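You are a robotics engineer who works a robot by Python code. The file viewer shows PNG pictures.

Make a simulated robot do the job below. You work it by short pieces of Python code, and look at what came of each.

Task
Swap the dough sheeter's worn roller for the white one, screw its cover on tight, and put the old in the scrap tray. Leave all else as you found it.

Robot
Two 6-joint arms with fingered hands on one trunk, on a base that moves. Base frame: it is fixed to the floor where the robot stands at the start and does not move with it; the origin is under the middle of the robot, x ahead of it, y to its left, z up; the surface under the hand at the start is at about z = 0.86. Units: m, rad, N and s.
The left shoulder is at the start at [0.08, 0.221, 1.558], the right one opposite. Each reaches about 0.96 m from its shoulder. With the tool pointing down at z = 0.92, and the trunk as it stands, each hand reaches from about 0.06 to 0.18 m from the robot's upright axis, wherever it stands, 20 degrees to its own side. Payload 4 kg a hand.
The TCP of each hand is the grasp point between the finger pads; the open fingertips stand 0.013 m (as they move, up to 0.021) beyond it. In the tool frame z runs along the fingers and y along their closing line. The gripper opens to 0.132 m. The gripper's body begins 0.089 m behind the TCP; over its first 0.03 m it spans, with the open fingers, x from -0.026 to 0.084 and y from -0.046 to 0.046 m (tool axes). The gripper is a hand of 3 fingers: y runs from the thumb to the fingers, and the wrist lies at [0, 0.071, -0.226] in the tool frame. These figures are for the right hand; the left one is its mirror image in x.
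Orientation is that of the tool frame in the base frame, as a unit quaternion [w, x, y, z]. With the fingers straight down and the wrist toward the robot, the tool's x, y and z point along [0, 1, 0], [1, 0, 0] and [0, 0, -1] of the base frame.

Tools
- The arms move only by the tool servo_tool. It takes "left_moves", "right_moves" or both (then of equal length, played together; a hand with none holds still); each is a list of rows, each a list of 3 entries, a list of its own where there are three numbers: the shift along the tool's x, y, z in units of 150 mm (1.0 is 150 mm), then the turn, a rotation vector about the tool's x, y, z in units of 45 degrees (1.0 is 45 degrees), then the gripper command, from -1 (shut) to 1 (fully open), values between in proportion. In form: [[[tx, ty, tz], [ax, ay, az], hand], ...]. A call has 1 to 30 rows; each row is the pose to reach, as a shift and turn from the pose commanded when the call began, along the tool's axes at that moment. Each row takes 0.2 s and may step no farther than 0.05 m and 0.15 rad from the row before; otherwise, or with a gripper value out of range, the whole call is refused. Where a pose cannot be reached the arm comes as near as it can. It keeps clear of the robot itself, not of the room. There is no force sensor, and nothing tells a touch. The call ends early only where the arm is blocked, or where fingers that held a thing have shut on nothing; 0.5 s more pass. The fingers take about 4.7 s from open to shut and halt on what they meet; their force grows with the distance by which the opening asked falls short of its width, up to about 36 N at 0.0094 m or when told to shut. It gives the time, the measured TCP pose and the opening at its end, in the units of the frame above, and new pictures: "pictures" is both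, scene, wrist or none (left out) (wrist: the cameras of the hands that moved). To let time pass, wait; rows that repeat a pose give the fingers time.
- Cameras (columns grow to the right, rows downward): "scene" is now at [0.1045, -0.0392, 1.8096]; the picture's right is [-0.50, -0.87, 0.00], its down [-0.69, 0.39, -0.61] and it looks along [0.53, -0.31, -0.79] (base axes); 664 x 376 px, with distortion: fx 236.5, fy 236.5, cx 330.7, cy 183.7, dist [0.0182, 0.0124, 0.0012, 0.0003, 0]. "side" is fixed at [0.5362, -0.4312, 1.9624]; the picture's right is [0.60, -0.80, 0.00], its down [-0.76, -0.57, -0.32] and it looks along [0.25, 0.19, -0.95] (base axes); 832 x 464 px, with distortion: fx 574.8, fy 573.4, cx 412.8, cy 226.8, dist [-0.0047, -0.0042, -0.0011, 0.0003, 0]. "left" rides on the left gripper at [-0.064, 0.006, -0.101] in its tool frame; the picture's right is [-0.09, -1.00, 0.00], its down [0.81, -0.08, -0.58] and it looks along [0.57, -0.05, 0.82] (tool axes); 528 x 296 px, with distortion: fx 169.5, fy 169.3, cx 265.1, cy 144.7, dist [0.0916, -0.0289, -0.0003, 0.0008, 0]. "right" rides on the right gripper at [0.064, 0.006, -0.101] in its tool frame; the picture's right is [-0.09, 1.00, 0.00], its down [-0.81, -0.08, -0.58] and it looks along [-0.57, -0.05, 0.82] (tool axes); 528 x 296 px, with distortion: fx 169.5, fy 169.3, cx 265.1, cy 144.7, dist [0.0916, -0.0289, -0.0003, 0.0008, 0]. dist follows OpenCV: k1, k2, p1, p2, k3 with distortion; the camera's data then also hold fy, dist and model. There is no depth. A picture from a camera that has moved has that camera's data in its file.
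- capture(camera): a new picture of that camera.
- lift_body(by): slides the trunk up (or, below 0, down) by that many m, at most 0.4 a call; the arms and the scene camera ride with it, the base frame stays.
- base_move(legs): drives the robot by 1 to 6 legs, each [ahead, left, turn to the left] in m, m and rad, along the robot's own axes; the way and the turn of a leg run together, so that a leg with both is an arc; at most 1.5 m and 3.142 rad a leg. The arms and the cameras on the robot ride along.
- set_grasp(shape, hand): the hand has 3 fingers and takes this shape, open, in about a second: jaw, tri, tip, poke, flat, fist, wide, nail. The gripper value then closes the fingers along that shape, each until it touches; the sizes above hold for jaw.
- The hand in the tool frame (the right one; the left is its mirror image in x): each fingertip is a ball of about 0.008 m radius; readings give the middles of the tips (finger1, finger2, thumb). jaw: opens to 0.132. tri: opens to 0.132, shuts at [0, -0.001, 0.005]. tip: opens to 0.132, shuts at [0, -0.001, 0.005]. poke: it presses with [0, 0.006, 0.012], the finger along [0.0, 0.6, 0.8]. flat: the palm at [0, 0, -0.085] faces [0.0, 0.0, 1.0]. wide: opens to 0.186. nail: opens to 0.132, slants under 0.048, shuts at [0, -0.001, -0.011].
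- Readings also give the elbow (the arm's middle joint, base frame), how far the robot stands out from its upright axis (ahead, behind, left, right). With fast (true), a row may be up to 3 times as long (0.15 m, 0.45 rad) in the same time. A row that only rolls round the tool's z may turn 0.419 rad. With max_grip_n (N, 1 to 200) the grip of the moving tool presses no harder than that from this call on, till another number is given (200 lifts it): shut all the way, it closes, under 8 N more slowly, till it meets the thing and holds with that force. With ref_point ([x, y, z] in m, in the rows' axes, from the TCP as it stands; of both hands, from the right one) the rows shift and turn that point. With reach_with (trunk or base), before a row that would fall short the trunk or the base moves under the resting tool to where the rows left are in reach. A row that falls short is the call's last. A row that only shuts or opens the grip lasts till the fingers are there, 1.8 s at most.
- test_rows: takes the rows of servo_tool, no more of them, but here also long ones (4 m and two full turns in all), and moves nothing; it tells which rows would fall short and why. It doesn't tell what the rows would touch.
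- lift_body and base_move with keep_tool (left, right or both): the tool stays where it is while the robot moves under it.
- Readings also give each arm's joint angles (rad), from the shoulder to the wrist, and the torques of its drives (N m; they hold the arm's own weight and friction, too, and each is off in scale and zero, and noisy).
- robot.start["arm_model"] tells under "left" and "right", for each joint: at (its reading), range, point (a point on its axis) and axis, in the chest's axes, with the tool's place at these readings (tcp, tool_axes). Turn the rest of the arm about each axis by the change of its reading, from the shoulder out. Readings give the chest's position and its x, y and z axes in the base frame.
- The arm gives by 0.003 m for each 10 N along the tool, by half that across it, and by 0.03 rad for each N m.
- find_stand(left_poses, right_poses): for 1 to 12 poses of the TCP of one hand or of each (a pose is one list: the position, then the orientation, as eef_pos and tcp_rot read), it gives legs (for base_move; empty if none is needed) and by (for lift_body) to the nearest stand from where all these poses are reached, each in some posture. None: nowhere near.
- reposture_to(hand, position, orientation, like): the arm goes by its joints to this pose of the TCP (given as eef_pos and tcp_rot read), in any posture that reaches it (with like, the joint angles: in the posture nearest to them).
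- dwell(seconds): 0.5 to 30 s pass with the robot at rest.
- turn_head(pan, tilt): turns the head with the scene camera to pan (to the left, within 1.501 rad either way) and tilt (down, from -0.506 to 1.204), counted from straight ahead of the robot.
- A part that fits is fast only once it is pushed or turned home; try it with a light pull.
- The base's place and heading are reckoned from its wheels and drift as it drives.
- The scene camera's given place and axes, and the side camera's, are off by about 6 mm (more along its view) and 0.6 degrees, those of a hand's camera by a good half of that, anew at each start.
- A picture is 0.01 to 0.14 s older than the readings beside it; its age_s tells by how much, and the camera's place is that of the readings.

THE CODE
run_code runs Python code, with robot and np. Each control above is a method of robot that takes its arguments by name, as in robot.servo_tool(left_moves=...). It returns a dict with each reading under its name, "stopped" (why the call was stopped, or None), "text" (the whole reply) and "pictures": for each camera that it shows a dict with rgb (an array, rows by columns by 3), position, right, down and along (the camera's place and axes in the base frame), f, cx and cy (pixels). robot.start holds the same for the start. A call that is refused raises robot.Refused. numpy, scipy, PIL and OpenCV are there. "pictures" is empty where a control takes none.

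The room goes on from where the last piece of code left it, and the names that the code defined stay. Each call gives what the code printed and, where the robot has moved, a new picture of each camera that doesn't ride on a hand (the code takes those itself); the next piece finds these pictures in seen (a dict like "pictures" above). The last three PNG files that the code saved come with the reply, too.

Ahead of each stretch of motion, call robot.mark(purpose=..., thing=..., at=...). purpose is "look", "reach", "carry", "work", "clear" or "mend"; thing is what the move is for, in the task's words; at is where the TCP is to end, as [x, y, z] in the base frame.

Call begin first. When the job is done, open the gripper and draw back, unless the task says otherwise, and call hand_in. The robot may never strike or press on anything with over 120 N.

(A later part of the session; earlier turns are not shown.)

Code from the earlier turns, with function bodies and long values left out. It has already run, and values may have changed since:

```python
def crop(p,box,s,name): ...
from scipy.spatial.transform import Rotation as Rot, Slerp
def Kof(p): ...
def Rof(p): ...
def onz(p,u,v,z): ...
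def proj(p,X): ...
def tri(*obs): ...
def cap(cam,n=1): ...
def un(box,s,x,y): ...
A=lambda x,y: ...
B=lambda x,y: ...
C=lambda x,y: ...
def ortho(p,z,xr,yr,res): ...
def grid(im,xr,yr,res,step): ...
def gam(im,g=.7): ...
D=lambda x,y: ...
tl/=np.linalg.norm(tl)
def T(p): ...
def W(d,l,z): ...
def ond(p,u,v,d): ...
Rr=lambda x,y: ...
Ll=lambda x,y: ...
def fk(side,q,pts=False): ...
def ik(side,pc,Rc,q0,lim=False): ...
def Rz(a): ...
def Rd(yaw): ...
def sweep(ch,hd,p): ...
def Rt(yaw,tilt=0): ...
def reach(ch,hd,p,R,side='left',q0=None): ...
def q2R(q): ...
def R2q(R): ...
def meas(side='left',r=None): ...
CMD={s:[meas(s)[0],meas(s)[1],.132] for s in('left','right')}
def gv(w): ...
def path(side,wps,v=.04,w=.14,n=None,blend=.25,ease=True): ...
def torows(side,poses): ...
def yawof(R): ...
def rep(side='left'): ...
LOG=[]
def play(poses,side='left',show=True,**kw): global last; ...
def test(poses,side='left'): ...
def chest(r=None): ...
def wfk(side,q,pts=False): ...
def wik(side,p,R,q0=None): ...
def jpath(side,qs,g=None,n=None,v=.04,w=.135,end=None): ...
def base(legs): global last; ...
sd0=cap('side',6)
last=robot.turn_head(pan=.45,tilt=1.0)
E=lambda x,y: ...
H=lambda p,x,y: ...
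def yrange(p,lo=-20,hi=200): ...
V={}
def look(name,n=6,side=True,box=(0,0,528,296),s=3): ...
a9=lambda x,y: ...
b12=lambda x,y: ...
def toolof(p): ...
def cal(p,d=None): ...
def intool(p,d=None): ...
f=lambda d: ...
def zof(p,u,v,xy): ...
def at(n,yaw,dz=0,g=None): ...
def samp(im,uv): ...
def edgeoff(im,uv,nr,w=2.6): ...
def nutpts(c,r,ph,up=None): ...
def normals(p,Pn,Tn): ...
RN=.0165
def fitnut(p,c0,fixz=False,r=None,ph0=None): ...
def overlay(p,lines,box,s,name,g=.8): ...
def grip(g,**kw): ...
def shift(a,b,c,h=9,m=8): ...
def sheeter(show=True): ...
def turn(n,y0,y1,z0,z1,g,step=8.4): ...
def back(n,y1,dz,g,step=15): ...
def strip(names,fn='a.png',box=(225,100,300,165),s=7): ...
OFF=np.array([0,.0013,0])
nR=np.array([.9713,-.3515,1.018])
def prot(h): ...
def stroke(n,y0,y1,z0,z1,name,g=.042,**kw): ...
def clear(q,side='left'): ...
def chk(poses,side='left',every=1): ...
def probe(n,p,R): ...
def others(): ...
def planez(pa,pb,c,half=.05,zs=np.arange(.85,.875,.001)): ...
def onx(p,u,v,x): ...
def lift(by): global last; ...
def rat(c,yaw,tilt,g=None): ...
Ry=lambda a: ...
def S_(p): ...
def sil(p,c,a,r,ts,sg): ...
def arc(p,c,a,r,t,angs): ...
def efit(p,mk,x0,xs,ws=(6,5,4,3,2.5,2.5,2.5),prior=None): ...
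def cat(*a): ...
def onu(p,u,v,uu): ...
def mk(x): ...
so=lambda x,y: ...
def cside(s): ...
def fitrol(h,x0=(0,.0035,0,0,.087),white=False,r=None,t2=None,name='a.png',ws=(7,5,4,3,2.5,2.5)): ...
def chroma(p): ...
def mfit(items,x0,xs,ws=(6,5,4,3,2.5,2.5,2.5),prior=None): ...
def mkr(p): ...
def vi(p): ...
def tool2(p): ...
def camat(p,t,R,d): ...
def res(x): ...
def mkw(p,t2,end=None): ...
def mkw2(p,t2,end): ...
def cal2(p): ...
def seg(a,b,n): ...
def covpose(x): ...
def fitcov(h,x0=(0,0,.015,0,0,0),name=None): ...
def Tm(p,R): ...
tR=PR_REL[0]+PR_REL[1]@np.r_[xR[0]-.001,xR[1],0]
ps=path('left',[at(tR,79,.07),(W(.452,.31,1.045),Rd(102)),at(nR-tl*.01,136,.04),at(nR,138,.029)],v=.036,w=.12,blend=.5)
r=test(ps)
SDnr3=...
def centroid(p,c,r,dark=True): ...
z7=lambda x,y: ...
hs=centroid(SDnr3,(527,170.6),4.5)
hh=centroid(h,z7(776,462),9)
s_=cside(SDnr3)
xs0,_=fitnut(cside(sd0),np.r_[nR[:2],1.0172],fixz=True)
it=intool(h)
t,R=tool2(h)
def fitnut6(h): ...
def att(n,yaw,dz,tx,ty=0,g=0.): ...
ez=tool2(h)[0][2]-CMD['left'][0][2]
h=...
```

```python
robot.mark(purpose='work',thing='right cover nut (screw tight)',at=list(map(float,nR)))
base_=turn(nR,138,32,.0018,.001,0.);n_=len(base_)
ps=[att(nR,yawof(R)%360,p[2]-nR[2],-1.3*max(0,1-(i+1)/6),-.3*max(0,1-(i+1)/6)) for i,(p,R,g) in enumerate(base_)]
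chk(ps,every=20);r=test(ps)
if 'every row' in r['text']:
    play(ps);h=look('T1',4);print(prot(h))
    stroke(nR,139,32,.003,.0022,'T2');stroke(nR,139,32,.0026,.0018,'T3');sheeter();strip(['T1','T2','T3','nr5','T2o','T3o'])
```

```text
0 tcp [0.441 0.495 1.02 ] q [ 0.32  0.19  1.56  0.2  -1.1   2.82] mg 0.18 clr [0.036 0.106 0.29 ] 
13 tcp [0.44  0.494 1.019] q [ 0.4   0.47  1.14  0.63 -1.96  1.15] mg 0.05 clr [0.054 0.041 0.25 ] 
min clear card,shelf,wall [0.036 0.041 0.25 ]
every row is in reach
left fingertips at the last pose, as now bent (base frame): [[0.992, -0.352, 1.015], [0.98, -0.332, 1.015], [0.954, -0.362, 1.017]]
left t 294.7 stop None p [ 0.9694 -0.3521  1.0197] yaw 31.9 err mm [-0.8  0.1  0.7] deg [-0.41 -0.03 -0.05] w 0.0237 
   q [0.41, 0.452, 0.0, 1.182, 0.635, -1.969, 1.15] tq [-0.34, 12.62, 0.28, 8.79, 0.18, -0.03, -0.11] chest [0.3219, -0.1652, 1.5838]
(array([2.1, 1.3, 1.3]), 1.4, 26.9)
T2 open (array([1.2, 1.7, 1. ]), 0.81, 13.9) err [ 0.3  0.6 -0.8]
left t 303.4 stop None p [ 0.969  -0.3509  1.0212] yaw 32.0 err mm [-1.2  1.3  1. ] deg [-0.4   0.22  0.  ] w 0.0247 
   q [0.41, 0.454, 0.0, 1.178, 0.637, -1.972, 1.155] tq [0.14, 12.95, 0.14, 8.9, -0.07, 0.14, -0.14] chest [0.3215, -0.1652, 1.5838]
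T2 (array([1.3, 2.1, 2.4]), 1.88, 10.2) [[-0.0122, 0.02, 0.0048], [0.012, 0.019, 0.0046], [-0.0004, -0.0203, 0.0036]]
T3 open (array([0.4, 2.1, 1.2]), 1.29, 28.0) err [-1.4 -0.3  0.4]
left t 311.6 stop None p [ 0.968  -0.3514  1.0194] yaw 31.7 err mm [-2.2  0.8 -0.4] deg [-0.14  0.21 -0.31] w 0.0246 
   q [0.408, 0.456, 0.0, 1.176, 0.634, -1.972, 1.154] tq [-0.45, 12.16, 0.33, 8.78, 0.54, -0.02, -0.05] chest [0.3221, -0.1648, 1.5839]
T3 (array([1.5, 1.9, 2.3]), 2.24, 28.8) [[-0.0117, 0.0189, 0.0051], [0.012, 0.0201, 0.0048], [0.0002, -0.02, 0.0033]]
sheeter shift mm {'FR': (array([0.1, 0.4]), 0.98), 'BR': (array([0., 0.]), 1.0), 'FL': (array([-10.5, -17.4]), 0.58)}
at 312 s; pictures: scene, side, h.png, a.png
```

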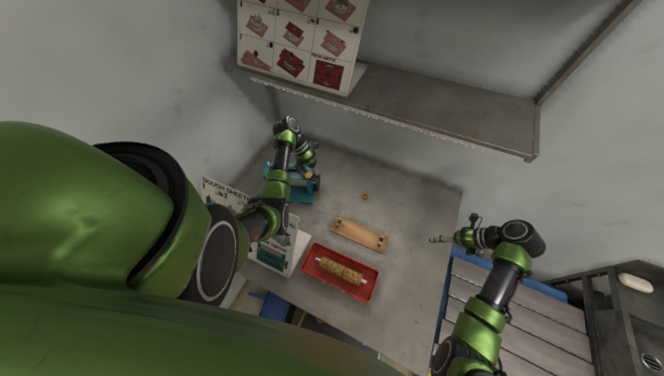

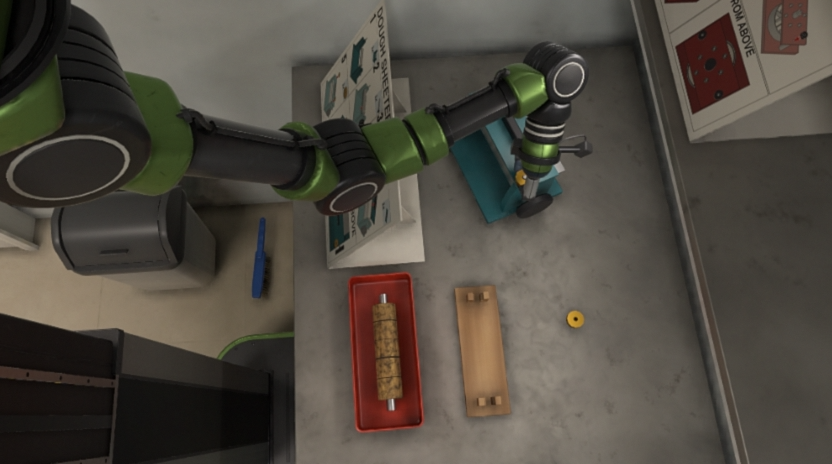

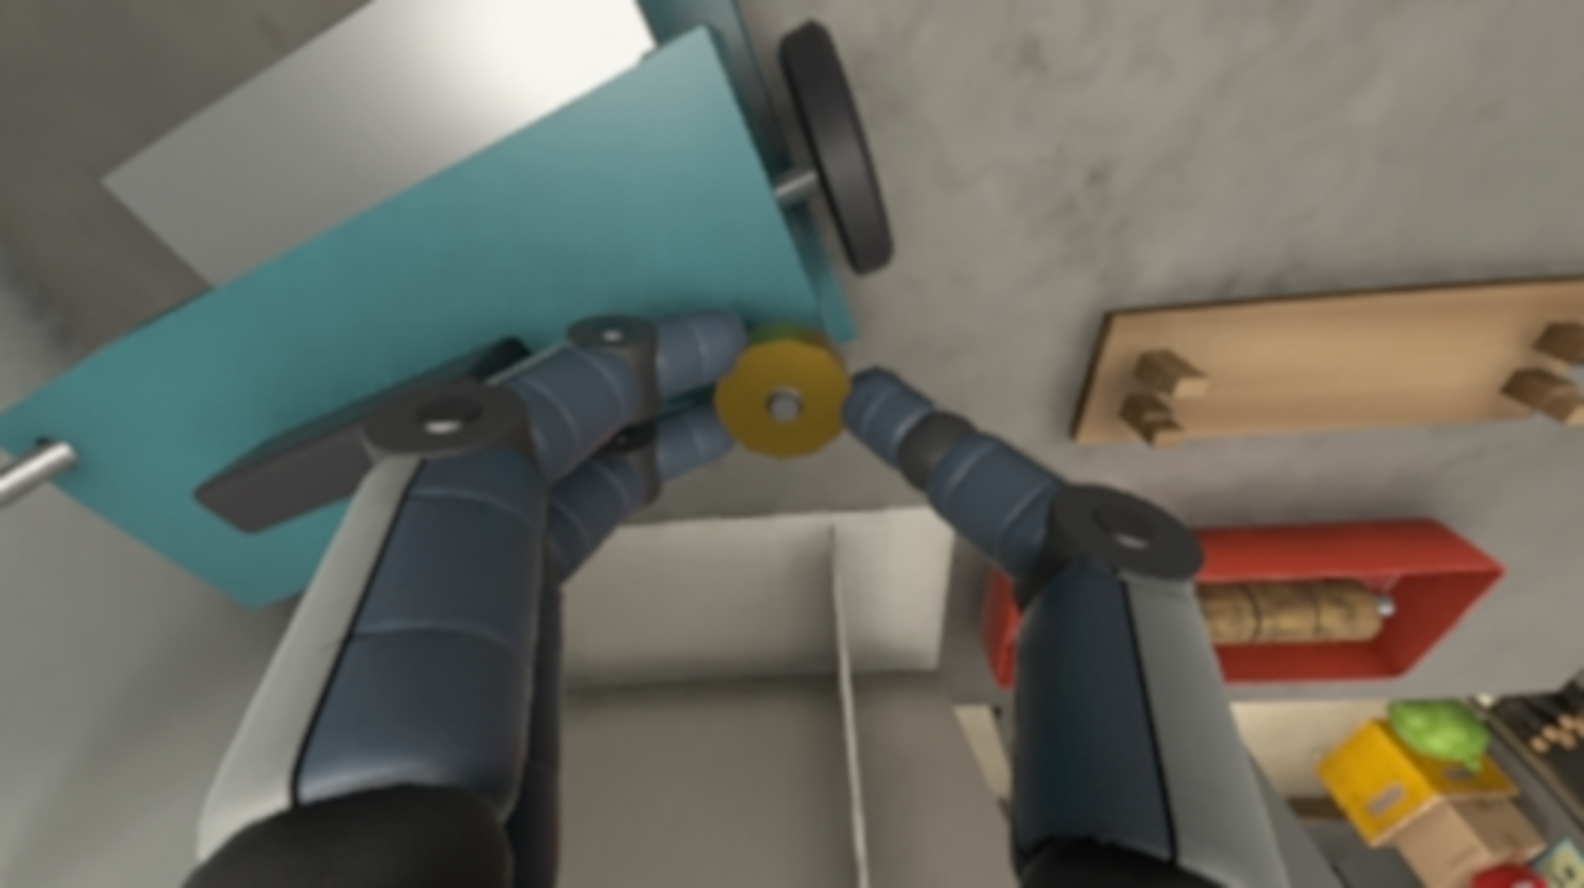

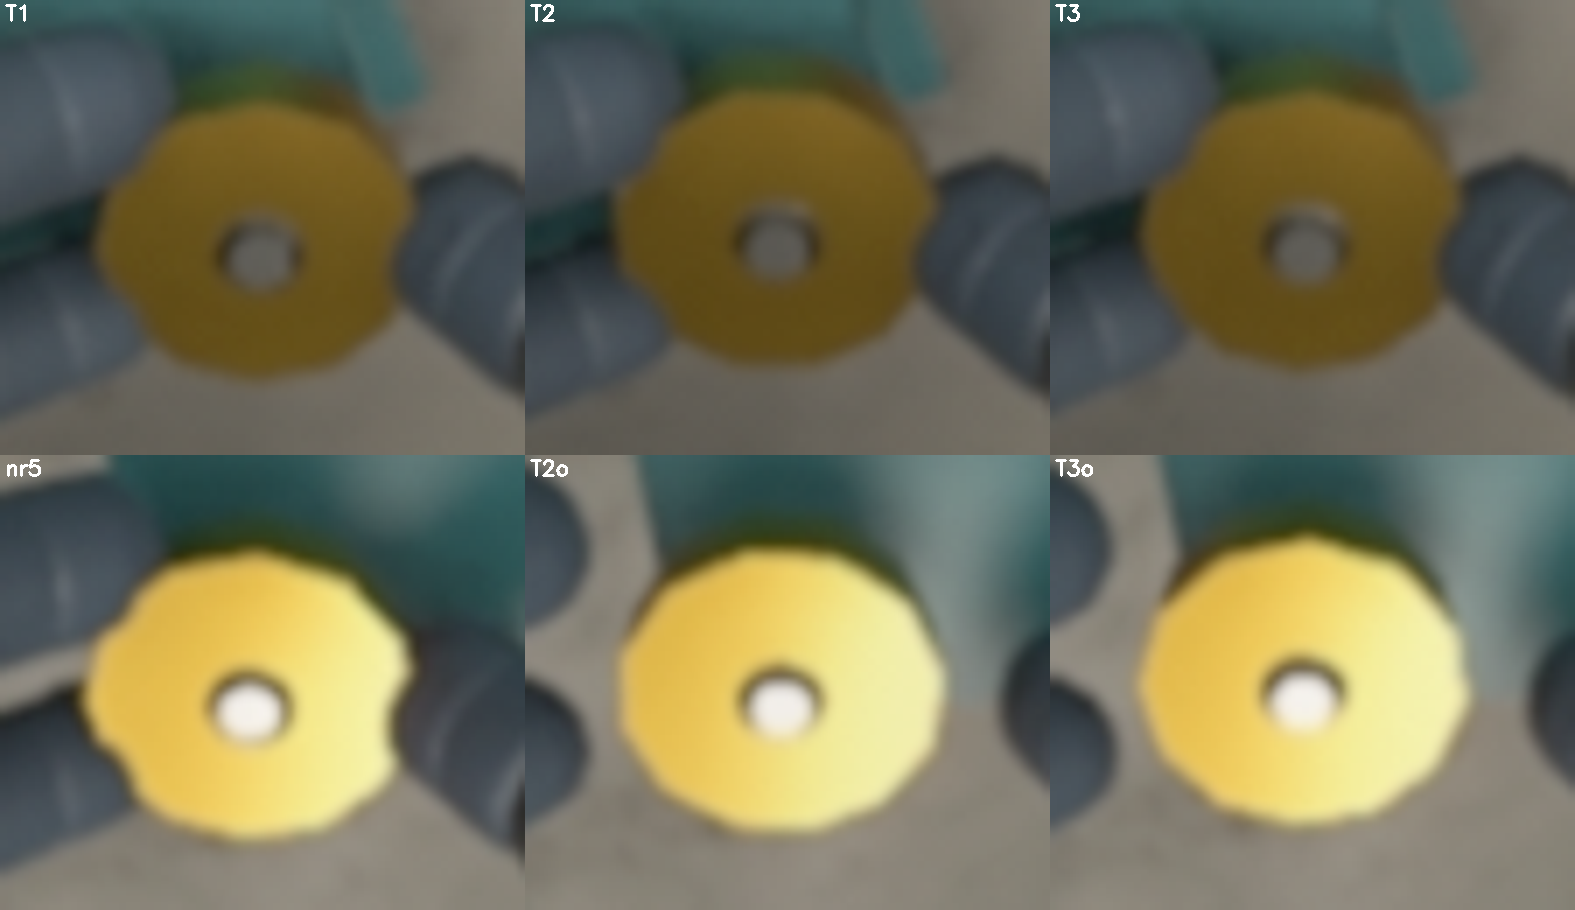

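```python
def slip(name): return (prot(V[name])[2]-prot(V[name+'o'])[2]+15)%30-15
totR=106+107+slip('T2')+107+slip('T3');print(totR)
for i in range(4,10):
    z0=max(.0026-.00044*(i-3),-.0002)
    stroke(nR,139,32,z0,z0-.0006,'T%d'%i);totR+=107+slip('T%d'%i);o=sheeter(False);print('total',totR,'slip',slip('T%d'%i),o['BR'])
    if last['stopped'] or np.abs(o['BR'][0]).max()>1.5 or prot(V['T%d'%i])[1]>4.75: break
strip(['T%d'%(i-1),'T%d'%i,'h3'])
```

```text
317.1
T4 open (array([1.3, 2.2, 1.5]), 1.73, 16.2) err [ 0.5 -0.8 -1. ]
left t 319.9 stop None p [ 0.9693 -0.3519  1.0198] yaw 32.0 err mm [-0.9  0.3  0.2] deg [-0.2   0.11  0.  ] w 0.025 
   q [0.407, 0.456, 0.0, 1.175, 0.632, -1.969, 1.154] tq [0.69, 13.18, 0.32, 8.9, 0.35, -0.05, -0.07] chest [0.322, -0.165, 1.5838]
T4 (array([2. , 1.4, 2. ]), 2.61, 13.3) [[-0.0114, 0.0185, 0.0048], [0.0123, 0.0182, 0.0035], [0.0006, -0.02, 0.0024]]
total 421.20000000000005 slip -2.8999999999999986 (array([0., 0.]), 1.0)
T5 open (array([1.3, 2.6, 1.8]), 1.94, 29.9) err [0.7 0.9 0.9]
left t 327.6 stop None p [ 0.9681 -0.3521  1.0195] yaw 31.9 err mm [-2.1  0.1  0.4] deg [-0.21 -0.14 -0.05] w 0.0234 
   q [0.407, 0.454, 0.0, 1.178, 0.632, -1.969, 1.152] tq [0.16, 12.94, 0.36, 8.91, 0.08, 0.19, -0.13] chest [0.3213, -0.165, 1.5838]
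T5 (array([2. , 2.7, 2.7]), 3.08, 29.4) [[-0.0123, 0.0198, 0.005], [0.0123, 0.0198, 0.0057], [-0.0002, -0.0189, 0.0042]]
total 527.7 slip -0.5 (array([0., 0.]), 1.0)
T6 open (array([1.2, 2. , 1.5]), 2.71, 15.7) err [-0.5 -0.2  0.9]
left t 336.0 stop None p [ 0.9694 -0.3517  1.0183] yaw 31.8 err mm [-0.8  0.5 -0.4] deg [-0.25  0.27 -0.15] w 0.0243 
   q [0.41, 0.457, 0.0, 1.169, 0.634, -1.97, 1.15] tq [0.49, 11.94, 0.03, 8.3, -0.2, -0.3, 0.03] chest [0.322, -0.1656, 1.5838]
T6 (array([1.5, 1.7, 1.9]), 3.41, 17.1) [[-0.012, 0.0181, 0.004], [0.0116, 0.0199, 0.0054], [0.0001, -0.0193, 0.0031]]
total 636.1 slip 1.4000000000000021 (array([0., 0.]), 1.0)
T7 open (array([1.2, 1.6, 1.2]), 2.7, 3.3) err [-0.5  0.9  1.1]
left t 343.9 stop None p [ 0.969  -0.3514  1.018 ] yaw 31.9 err mm [-1.2  0.8 -0.2] deg [-0.04  0.16 -0.05] w 0.0239 
   q [0.407, 0.457, 0.0, 1.169, 0.628, -1.969, 1.152] tq [-1.12, 11.31, 0.09, 7.3, 0.39, -0.08, -0.12] chest [0.3218, -0.1648, 1.5839]
T7 (array([1.4, 1.2, 2.9]), 3.9, 1.2) [[-0.0115, 0.0197, 0.0047], [0.0115, 0.0166, 0.0053], [0.0003, -0.0196, 0.0024]]
total 741.0 slip -2.0999999999999996 (array([0., 0.]), 1.0)
T8 open (array([1.2, 1.3, 1. ]), 3.31, 18.2) err [-0.1  0.4  0.8]
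left t 351.6 stop None p [ 0.9705 -0.352   1.0183] yaw 32.0 err mm [0.3 0.2 0.5] deg [-0.36  0.07  0.  ] w 0.0229 
   q [0.41, 0.452, 0.0, 1.173, 0.634, -1.965, 1.148] tq [0.58, 11.58, 0.2, 7.83, -0.37, -0.48, 0.16] chest [0.3223, -0.1656, 1.5841]
T8 (array([2. , 1.6, 1.7]), 4.11, 18.3) [[-0.0122, 0.0175, 0.005], [0.012, 0.0189, 0.0049], [0.0009, -0.0196, 0.0039]]
total 848.1 slip 0.10000000000000142 (array([0., 0.]), 1.0)
T9 open (array([1.1, 1.9, 1.2]), 3.65, 5.9) err [-0.3  0.6  1. ]
left t 359.3 stop None p [ 0.9687 -0.3516  1.017 ] yaw 31.9 err mm [-1.5  0.6 -0.4] deg [-0.3   0.17 -0.05] w 0.0236 
   q [0.41, 0.452, 0.0, 1.175, 0.635, -1.967, 1.148] tq [0.5, 12.89, -0.03, 9.09, -0.04, -0.3, 0.05] chest [0.3224, -0.165, 1.5843]
T9 (array([1.5, 2. , 1.7]), 4.39, 5.2) [[-0.0122, 0.0189, 0.0045], [0.0121, 0.0192, 0.005], [0.0007, -0.0185, 0.0041]]
total 954.4 slip -0.6999999999999993 (array([0., 0.]), 1.0)
at 359 s; pictures: scene, side, h.png, a.png
```

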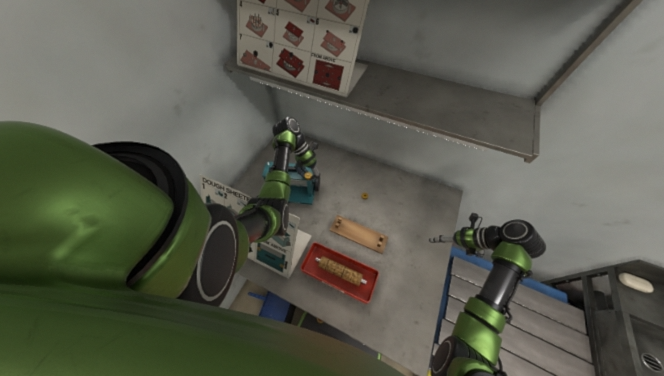

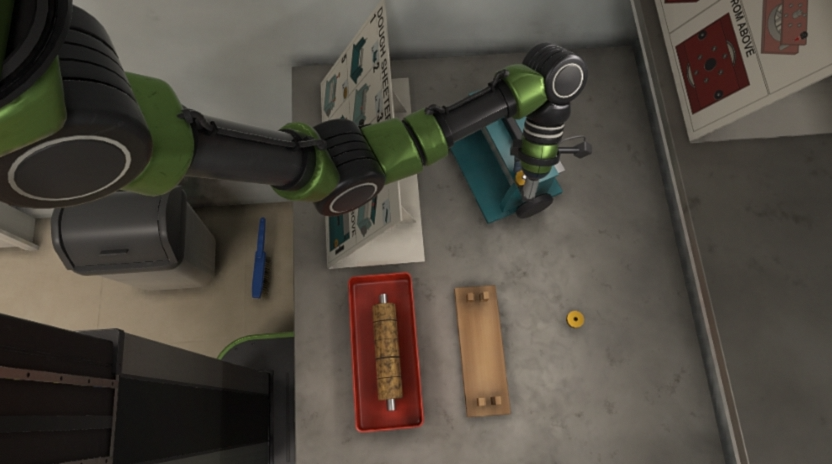

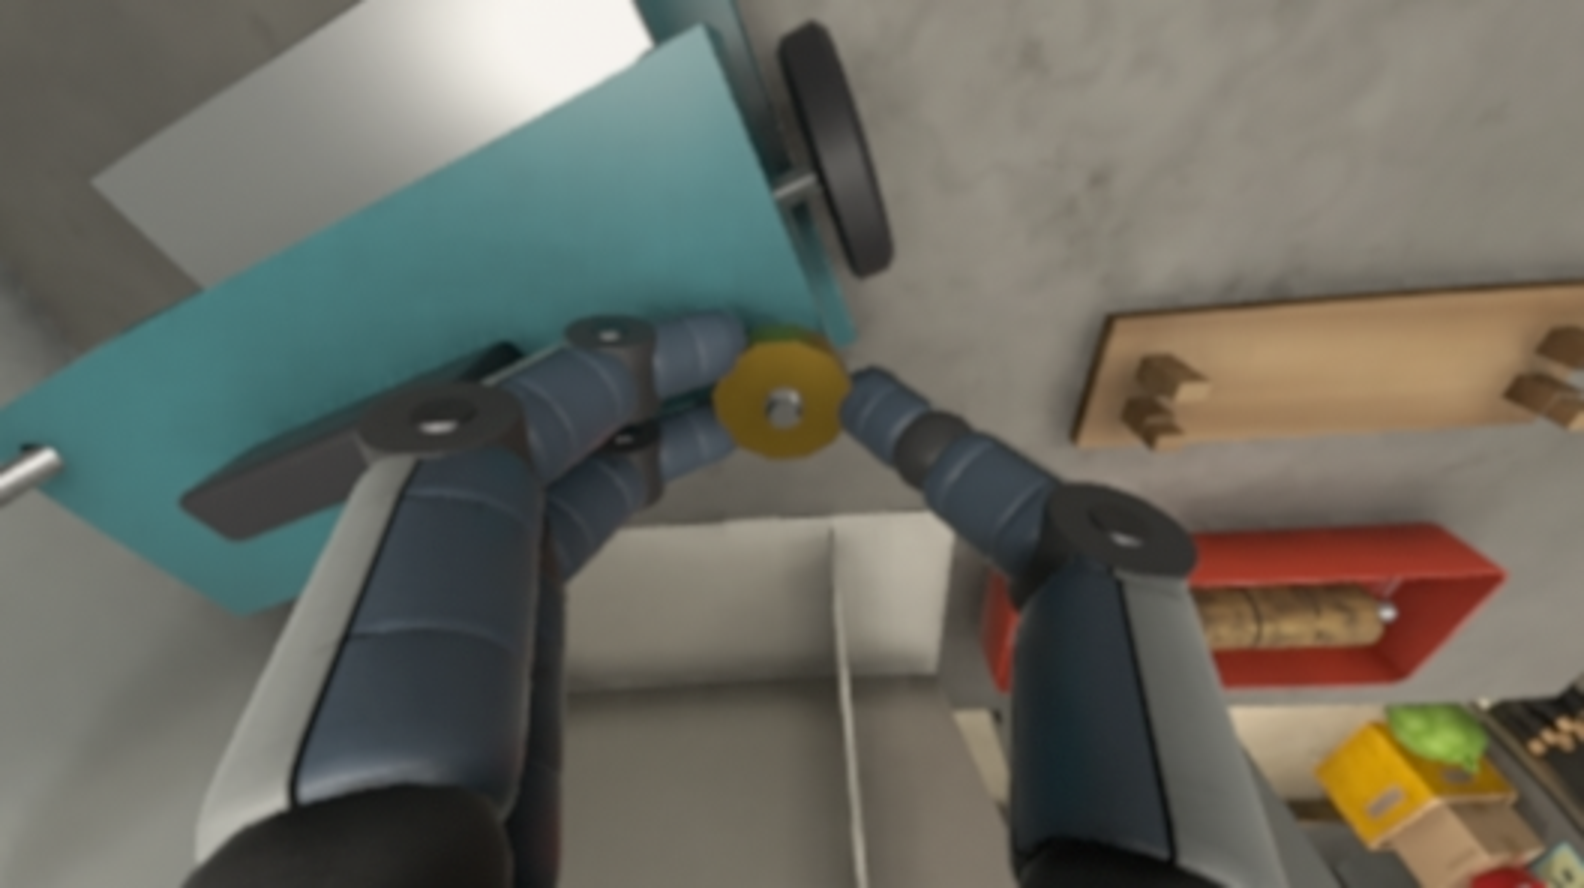

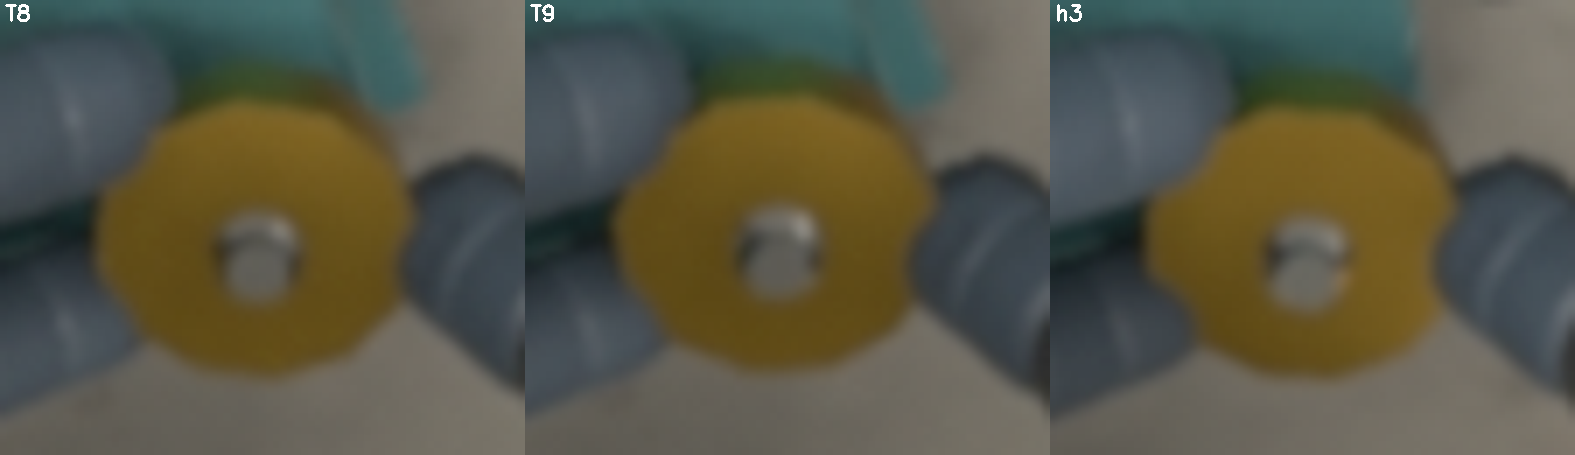

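```python
def regrip(n,y0,z0,name):
    play([(CMD['left'][0],CMD['left'][1],.042)]+back(n,y0,z0,.042),show=False);h=look(name,4);print(name,prot(h));return prot(h)[2]
def step(n,y1,z,name,close=False,**kw):
    y0=yawof(CMD['left'][1])%360
    play(([at(n,y0,z,0.)] if close else [])+turn(n,y0,y1,z,z,0.),show=False,**kw);h=look(name,4);pr_=prot(h);o=sheeter(False)
    ye=np.degrees(Rot.from_matrix(tool2(h)[1]@CMD['left'][1].T).as_rotvec()[2])
    print(name,'yaw',y1,'lag %.2f'%ye,pr_,'tq',last['left_joint torques'],'w',last['left_grip_width'],o['BR'],o['FR'],last['stopped']);return pr_[2],ye,np.abs(o['BR'][0]).max()
ph=regrip(nR,139,-.0003,'T10o');y0=139
for j,y in enumerate((75,53,32)):
    p2,ye,mv=step(nR,y,-.0003,'T10_%d'%j,close=(j==0),max_grip_n=200);sl=(p2-ph+24)%30-24;totR+=y0-y+sl;ph=p2;y0=y;print('slip',sl,'total',totR)
    if (sl<-6 and j>0) or mv>1 or last['stopped']: break
strip(['T10o','T10_%d'%j,'h3'])
```

```text
T10o (array([1.5, 1.4, 1.6]), 4.04, 22.5)
T10_0 yaw 75 lag -0.00 (array([1.5, 1. , 1.8]), 4.52, 18.9) tq [0.9, 11.78, 0.28, 9.88, 0.15, 0.09, -0.01] w 0.0252 (array([ 5.5, -4.1]), 0.81) (array([0., 0.]), 1.0) None
slip -3.6000000000000014 total 1014.8
at 366 s; pictures: scene, side, h.png, a.png
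```

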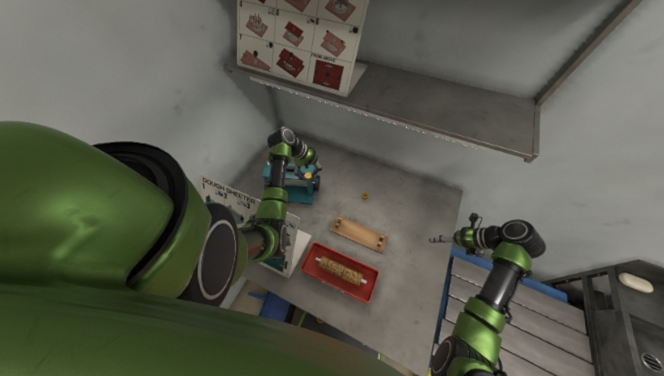

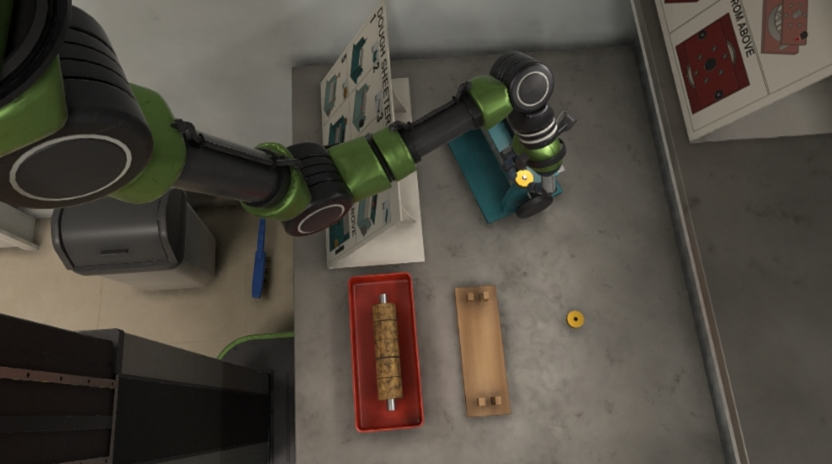

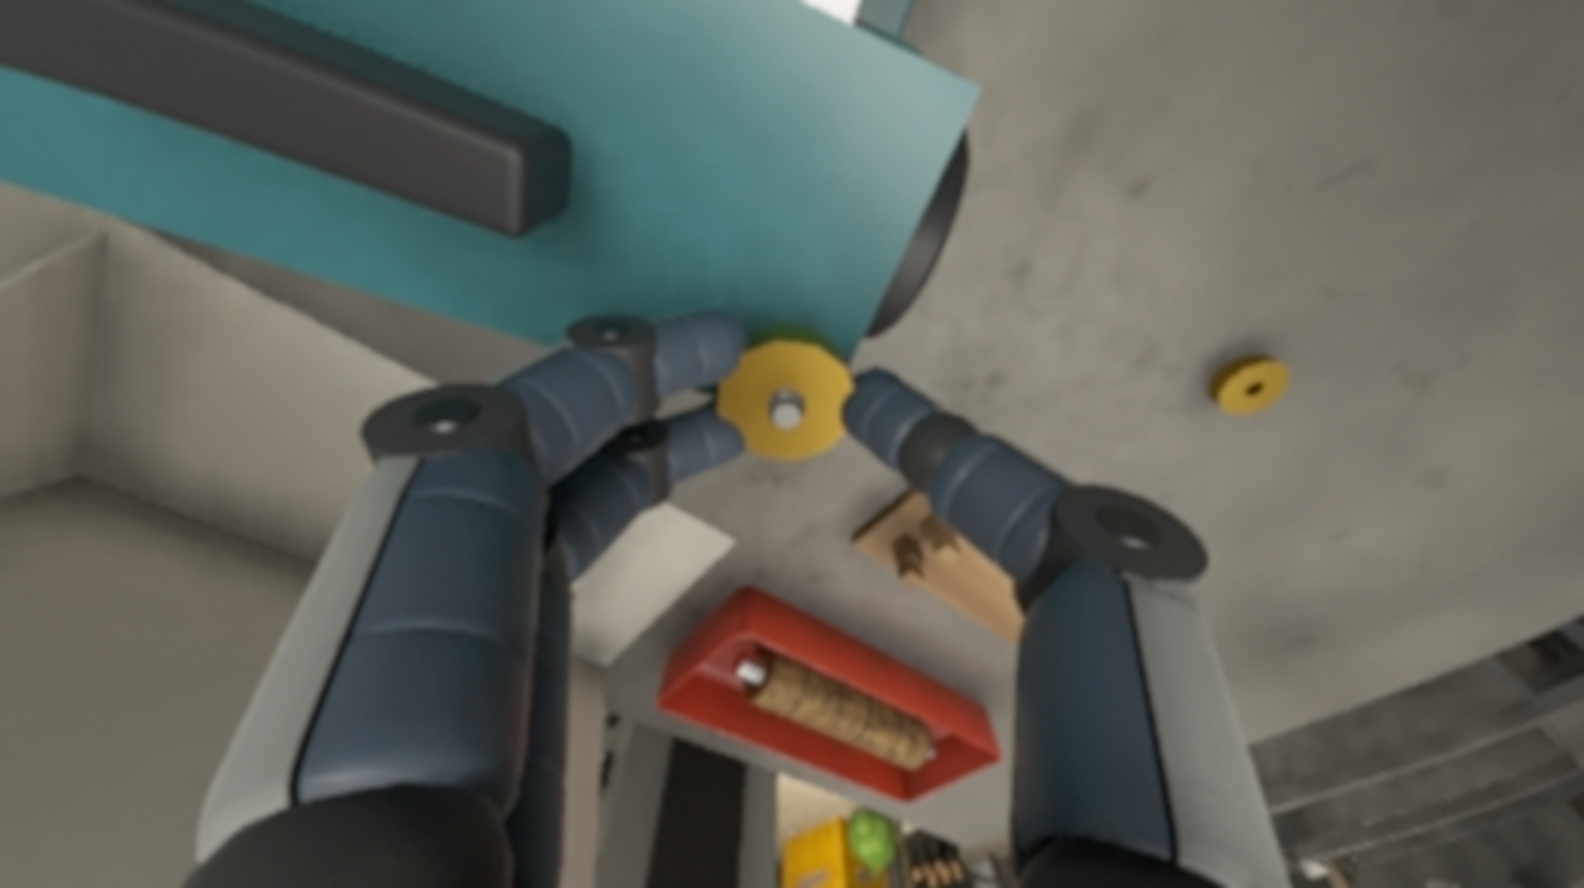

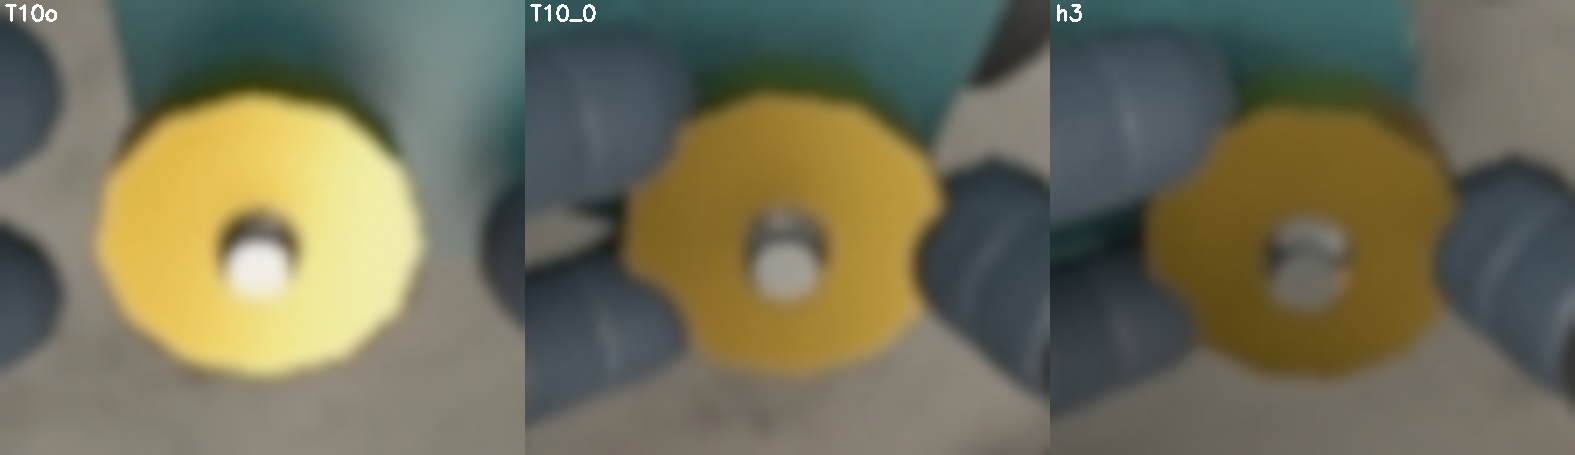

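```python
import inspect
robot.mark(purpose='work',thing='right cover nut',at=[float(x) for x in nR])
print(ph,y0,totR)
for i,y in enumerate((53,32)):
    p2,ye,br=step(nR,y,-.0003,'tR_f%d'%i)
    sl=(p2-ph+24)%30-24
    totR+=y0-y+min(sl,0)
    print('slip',round(sl,1),'tot',totR); ph=p2;y0=y
    if sl<-5 or abs(ye)>2 or last['stopped']: break
print(sheeter())
```

```text
18.9 75 1014.8
tR_f0 yaw 53 lag -0.02 (array([1.7, 1.1, 2.4]), 4.72, 19.4) tq [0.54, 13.18, 0.1, 10.06, 0.24, 0.0, -0.08] w 0.0247 (array([0., 0.]), 1.0) (array([0.1, 0.4]), 0.99) None
slip 0.5 tot 1036.8
tR_f1 yaw 32 lag 0.01 (array([1.5, 1.1, 2.7]), 4.96, 19.4) tq [-0.32, 12.17, 0.19, 9.77, 0.88, -0.75, 0.17] w 0.0247 (array([0., 0.]), 1.0) (array([0.1, 0.4]), 0.97) None
slip 0.0 tot 1057.8
sheeter shift mm {'FR': (array([0.1, 0.4]), 0.98), 'BR': (array([0., 0.]), 1.0), 'FL': (array([-10.8, -16.9]), 0.57)}
{'FR': (array([0.1, 0.4]), 0.98), 'BR': (array([0., 0.]), 1.0), 'FL': (array([-10.8, -16.9]), 0.57)}
at 369 s; pictures: scene, side, h.png
```

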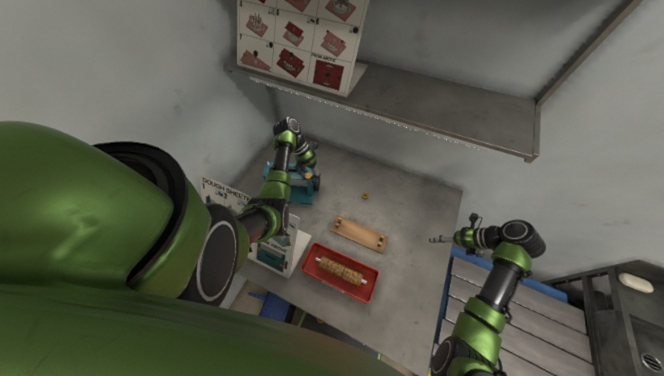

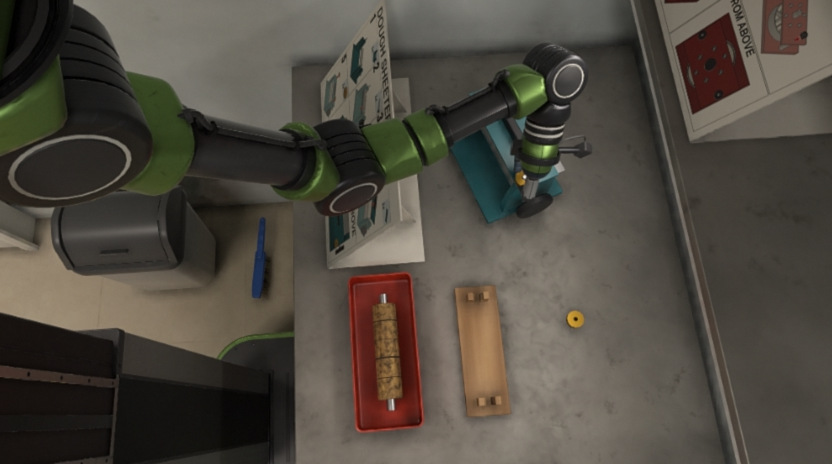

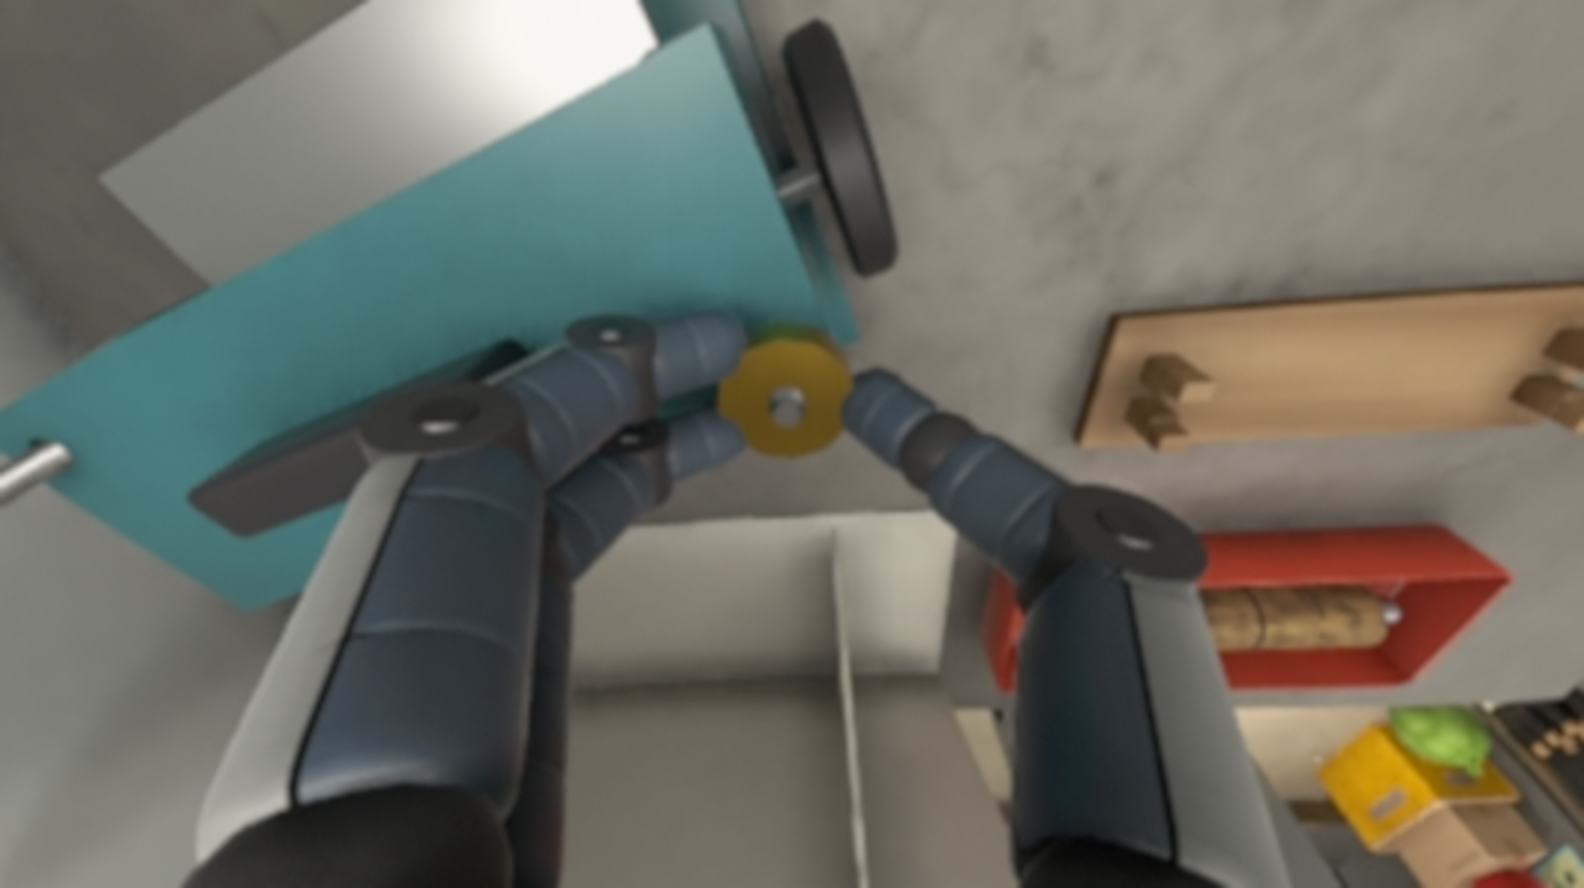

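```python
ph=regrip(nR,135,-.0003,'tR_g');y0=135
for i,y in enumerate((115,95,75,55,35)):
    p2,ye,br=step(nR,y,-.0003,'tR_g%d'%i,close=(i==0))
    sl=(p2-ph+24)%30-24
    totR+=y0-y+min(sl,0)
    print('slip',round(sl,1),'tot',totR); ph=p2;y0=y
    o=sheeter(False)
    moved=any(v[1]>=.95 and np.abs(v[0]).max()>1.5 for v in o.values())
    if sl<-5 or abs(ye)>1.5 or last['stopped'] or moved: break
print(sheeter())
```

```text
tR_g (array([1.6, 0.9, 1.9]), 4.13, 1.6)
tR_g0 yaw 115 lag -0.03 (array([2.3, 0.9, 0.9]), 4.63, 4.6) tq [-2.27, 9.84, 0.18, 9.66, 1.1, 0.44, 0.13] w 0.0235 (array([0., 0.]), 1.0) (array([0., 0.]), 0.99) None
slip 3.0 tot 1077.8
tR_g1 yaw 95 lag 0.15 (array([2.8, 0.6, 1.5]), 4.7, 4.8) tq [-0.61, 9.4, 0.22, 9.42, 1.03, -0.22, 0.14] w 0.0235 (array([-4.9,  0.5]), 0.71) (array([0., 0.]), 0.99) None
slip 0.2 tot 1097.8
tR_g2 yaw 75 lag 0.11 (array([3.3, 0.6, 2.3]), 4.91, 4.6) tq [-0.33, 9.96, 0.18, 8.96, 0.93, -0.5, 0.16] w 0.0235 (array([ 6.9, -5. ]), 0.76) (array([-0.2,  0.2]), 0.99) None
slip -0.2 tot 1117.6
tR_g3 yaw 55 lag -0.06 (array([3.5, 0.8, 2.9]), 5.21, 3.2) tq [0.27, 10.67, 0.17, 8.52, 0.64, -0.77, 0.23] w 0.0235 (array([0., 0.]), 1.0) (array([-0.2,  0.2]), 0.99) None
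slip -1.4 tot 1136.1999999999998
tR_g4 yaw 35 lag 0.40 (array([3.2, 0.9, 2.8]), 5.32, 1.2) tq [0.02, 11.24, -0.12, 8.28, -0.03, -1.34, 0.14] w 0.0235 (array([0., 0.]), 1.0) (array([-0.1,  0.6]), 0.97) None
slip -2.0 tot 1154.1999999999998
sheeter shift mm {'FR': (array([-0.1,  0.6]), 0.97), 'BR': (array([0., 0.]), 1.0), 'FL': (array([-12.5, -14.6]), 0.57)}
{'FR': (array([-0.1,  0.6]), 0.97), 'BR': (array([0., 0.]), 1.0), 'FL': (array([-12.5, -14.6]), 0.57)}
at 381 s; pictures: scene, side, h.png
```

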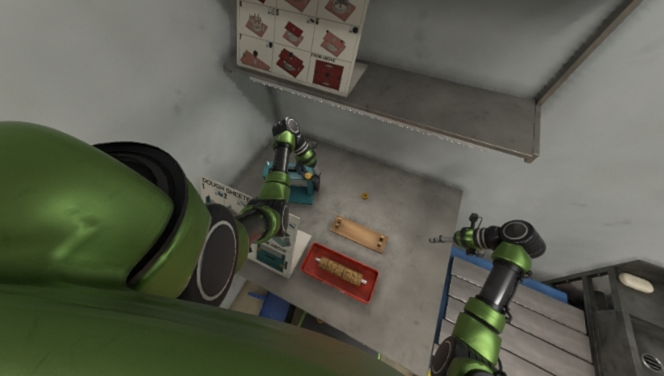

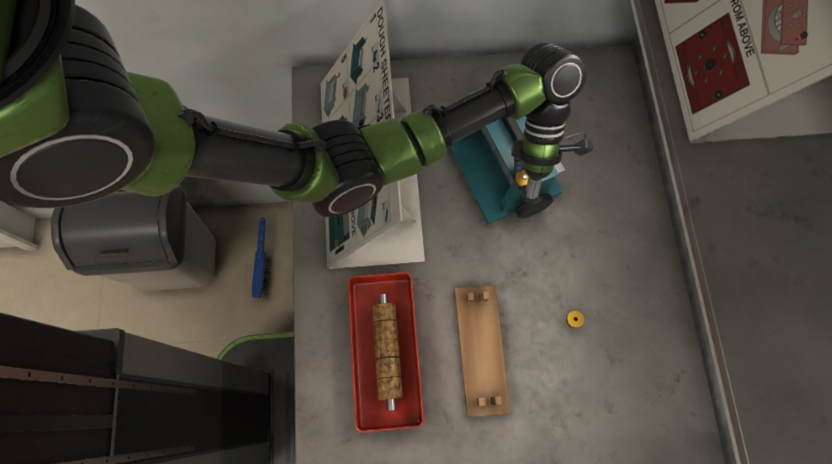

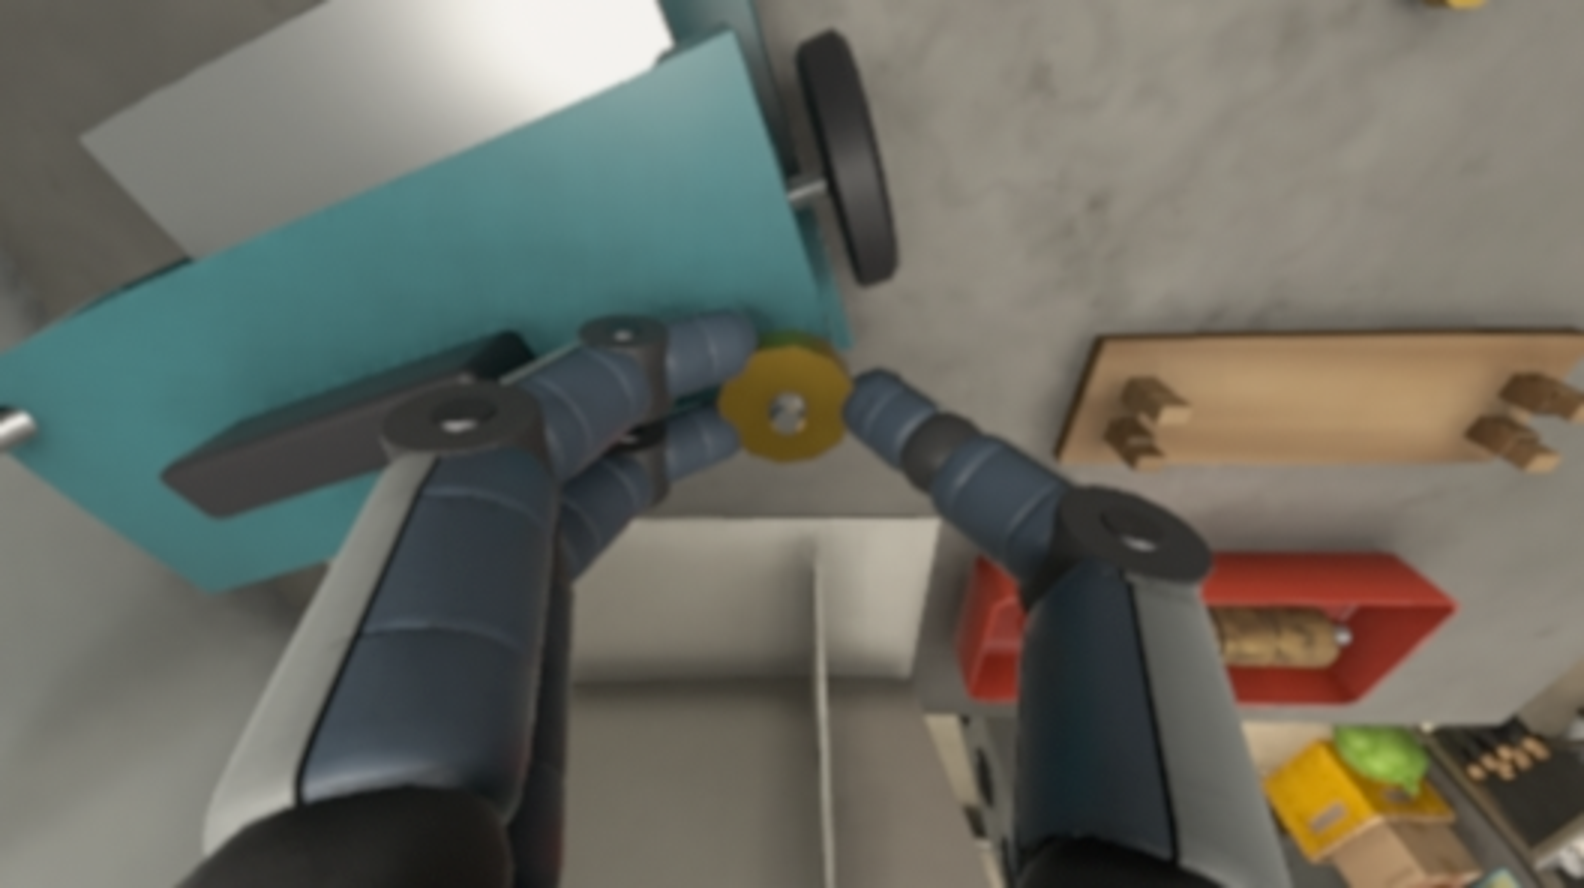

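```python
print(list(V.keys()))
strip(['tR_f1','tR_g0','tR_g1','tR_g2','tR_g3','tR_g4'])
for s,c,l in LOG[-9:]:
    t,R=meas('left',l); print(round(yawof(c[1])%360,1),np.round((t-c[0])*1e3,2),np.round(np.degrees(Rot.from_matrix(R@c[1].T).as_rotvec()),2),l['left_fingertips'],l['left_joint torques'])
```

```text
['h1', 'h2', 'h3', 'h4', 'h5', 'o1e', 'o2', 'c2', 'c3', 'c4', 'c5', 'c6', 'c7', 'c8', 'c9o', 'c9', 'c10o', 'c10', 'c11o', 'c11', 'c12o', 'c12', 'nR_up', 'pR1', 'pR2', 'pR3', 'L0', 'L1', 'Lc1', 'Lc2o', 'Lc2', 'Lc3o', 'Lc3', 'Lc4o', 'Lc4', 'Lc5o', 'Lc5', 'Lc6o', 'Lc6', 'Lc7o', 'Lc7', 'Lc8o', 'Lc8', 'Lc9o', 'Lc9', 'nL_up', 'pL2', 'pL3', 'cv0', 'cv1', 'cv2', 'cv3', 'cv4', 'cv5', 'cv6', 'cv7', 'cv8', 'cv9', 'r0', 'r1', 'r2', 'r3', 't0', 't1', 't2', 'w0', 'w1', 'w2', 'w3', 'w4', 'w5', 'w6', 'cw0', 'cw1', 'cw2', 'cw3', 'cw4', 'cw5', 'cw6', 'nr0', 'nr1', 'nr2', 'nr3', 'nr4', 'nr5', 'T1', 'T2o', 'T2', 'T3o', 'T3', 'T4o', 'T4', 'T5o', 'T5', 'T6o', 'T6', 'T7o', 'T7', 'T8o', 'T8', 'T9o', 'T9', 'T10o', 'T10_0', 'tR_f0', 'tR_f1', 'tR_g', 'tR_g0', 'tR_g1', 'tR_g2', 'tR_g3', 'tR_g4']
75.0 [ 0.34  1.36 -0.3 ] [-0.23  0.03  0.05] [[-0.0116, 0.0183, 0.0042], [0.0126, 0.0172, 0.0044], [0.0001, -0.0202, 0.0028]] [0.9, 11.78, 0.28, 9.88, 0.15, 0.09, -0.01]
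53.0 [ 0.38  1.34 -0.3 ] [-0.22  0.07 -0.09] [[-0.0116, 0.0183, 0.0042], [0.0126, 0.0172, 0.0044], [0.0001, -0.0202, 0.0028]] [0.54, 13.18, 0.1, 10.06, 0.24, 0.0, -0.08]
32.0 [-0.5   0.79 -0.1 ] [0. 0. 0.] [[-0.0123, 0.0197, 0.0043], [0.0126, 0.0172, 0.0044], [0.0001, -0.0202, 0.0028]] [-0.32, 12.17, 0.19, 9.77, 0.88, -0.75, 0.17]
135.0 [-1.52  1.92  1.1 ] [-0.15  0.06 -0.18] [[-0.0125, 0.0285, 0.0047], [0.0119, 0.0296, 0.0047], [-0.0001, -0.031, 0.0032]] [-0.18, 8.07, 0.17, 8.96, 0.15, 0.35, -0.03]
115.0 [0.15 1.58 0.9 ] [-0.14  0.09 -0.04] [[-0.0122, 0.017, 0.005], [0.0112, 0.0173, 0.0039], [-0.0002, -0.0203, 0.0029]] [-2.27, 9.84, 0.18, 9.66, 1.1, 0.44, 0.13]
95.0 [0.59 1.3  0.9 ] [0.23 0.01 0.16] [[-0.0122, 0.017, 0.005], [0.0112, 0.0173, 0.0039], [-0.0002, -0.0203, 0.0029]] [-0.61, 9.4, 0.22, 9.42, 1.03, -0.22, 0.14]
75.0 [ 0.04  1.56 -1.1 ] [-0.1   0.13  0.07] [[-0.0122, 0.017, 0.005], [0.0112, 0.0173, 0.0039], [-0.0002, -0.0203, 0.0029]] [-0.33, 9.96, 0.18, 8.96, 0.93, -0.5, 0.16]
55.0 [-0.05  0.96 -1.  ] [-0.14 -0.07 -0.02] [[-0.0122, 0.017, 0.005], [0.0112, 0.0173, 0.0039], [-0.0002, -0.0203, 0.0029]] [0.27, 10.67, 0.17, 8.52, 0.64, -0.77, 0.23]
35.0 [ 0.56 -0.95 -0.7 ] [0.05 0.1  0.38] [[-0.0115, 0.0163, 0.0053], [0.0112, 0.0173, 0.0039], [-0.0002, -0.0203, 0.0029]] [0.02, 11.24, -0.12, 8.28, -0.03, -1.34, 0.14]
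at 381 s; pictures: a.png
```

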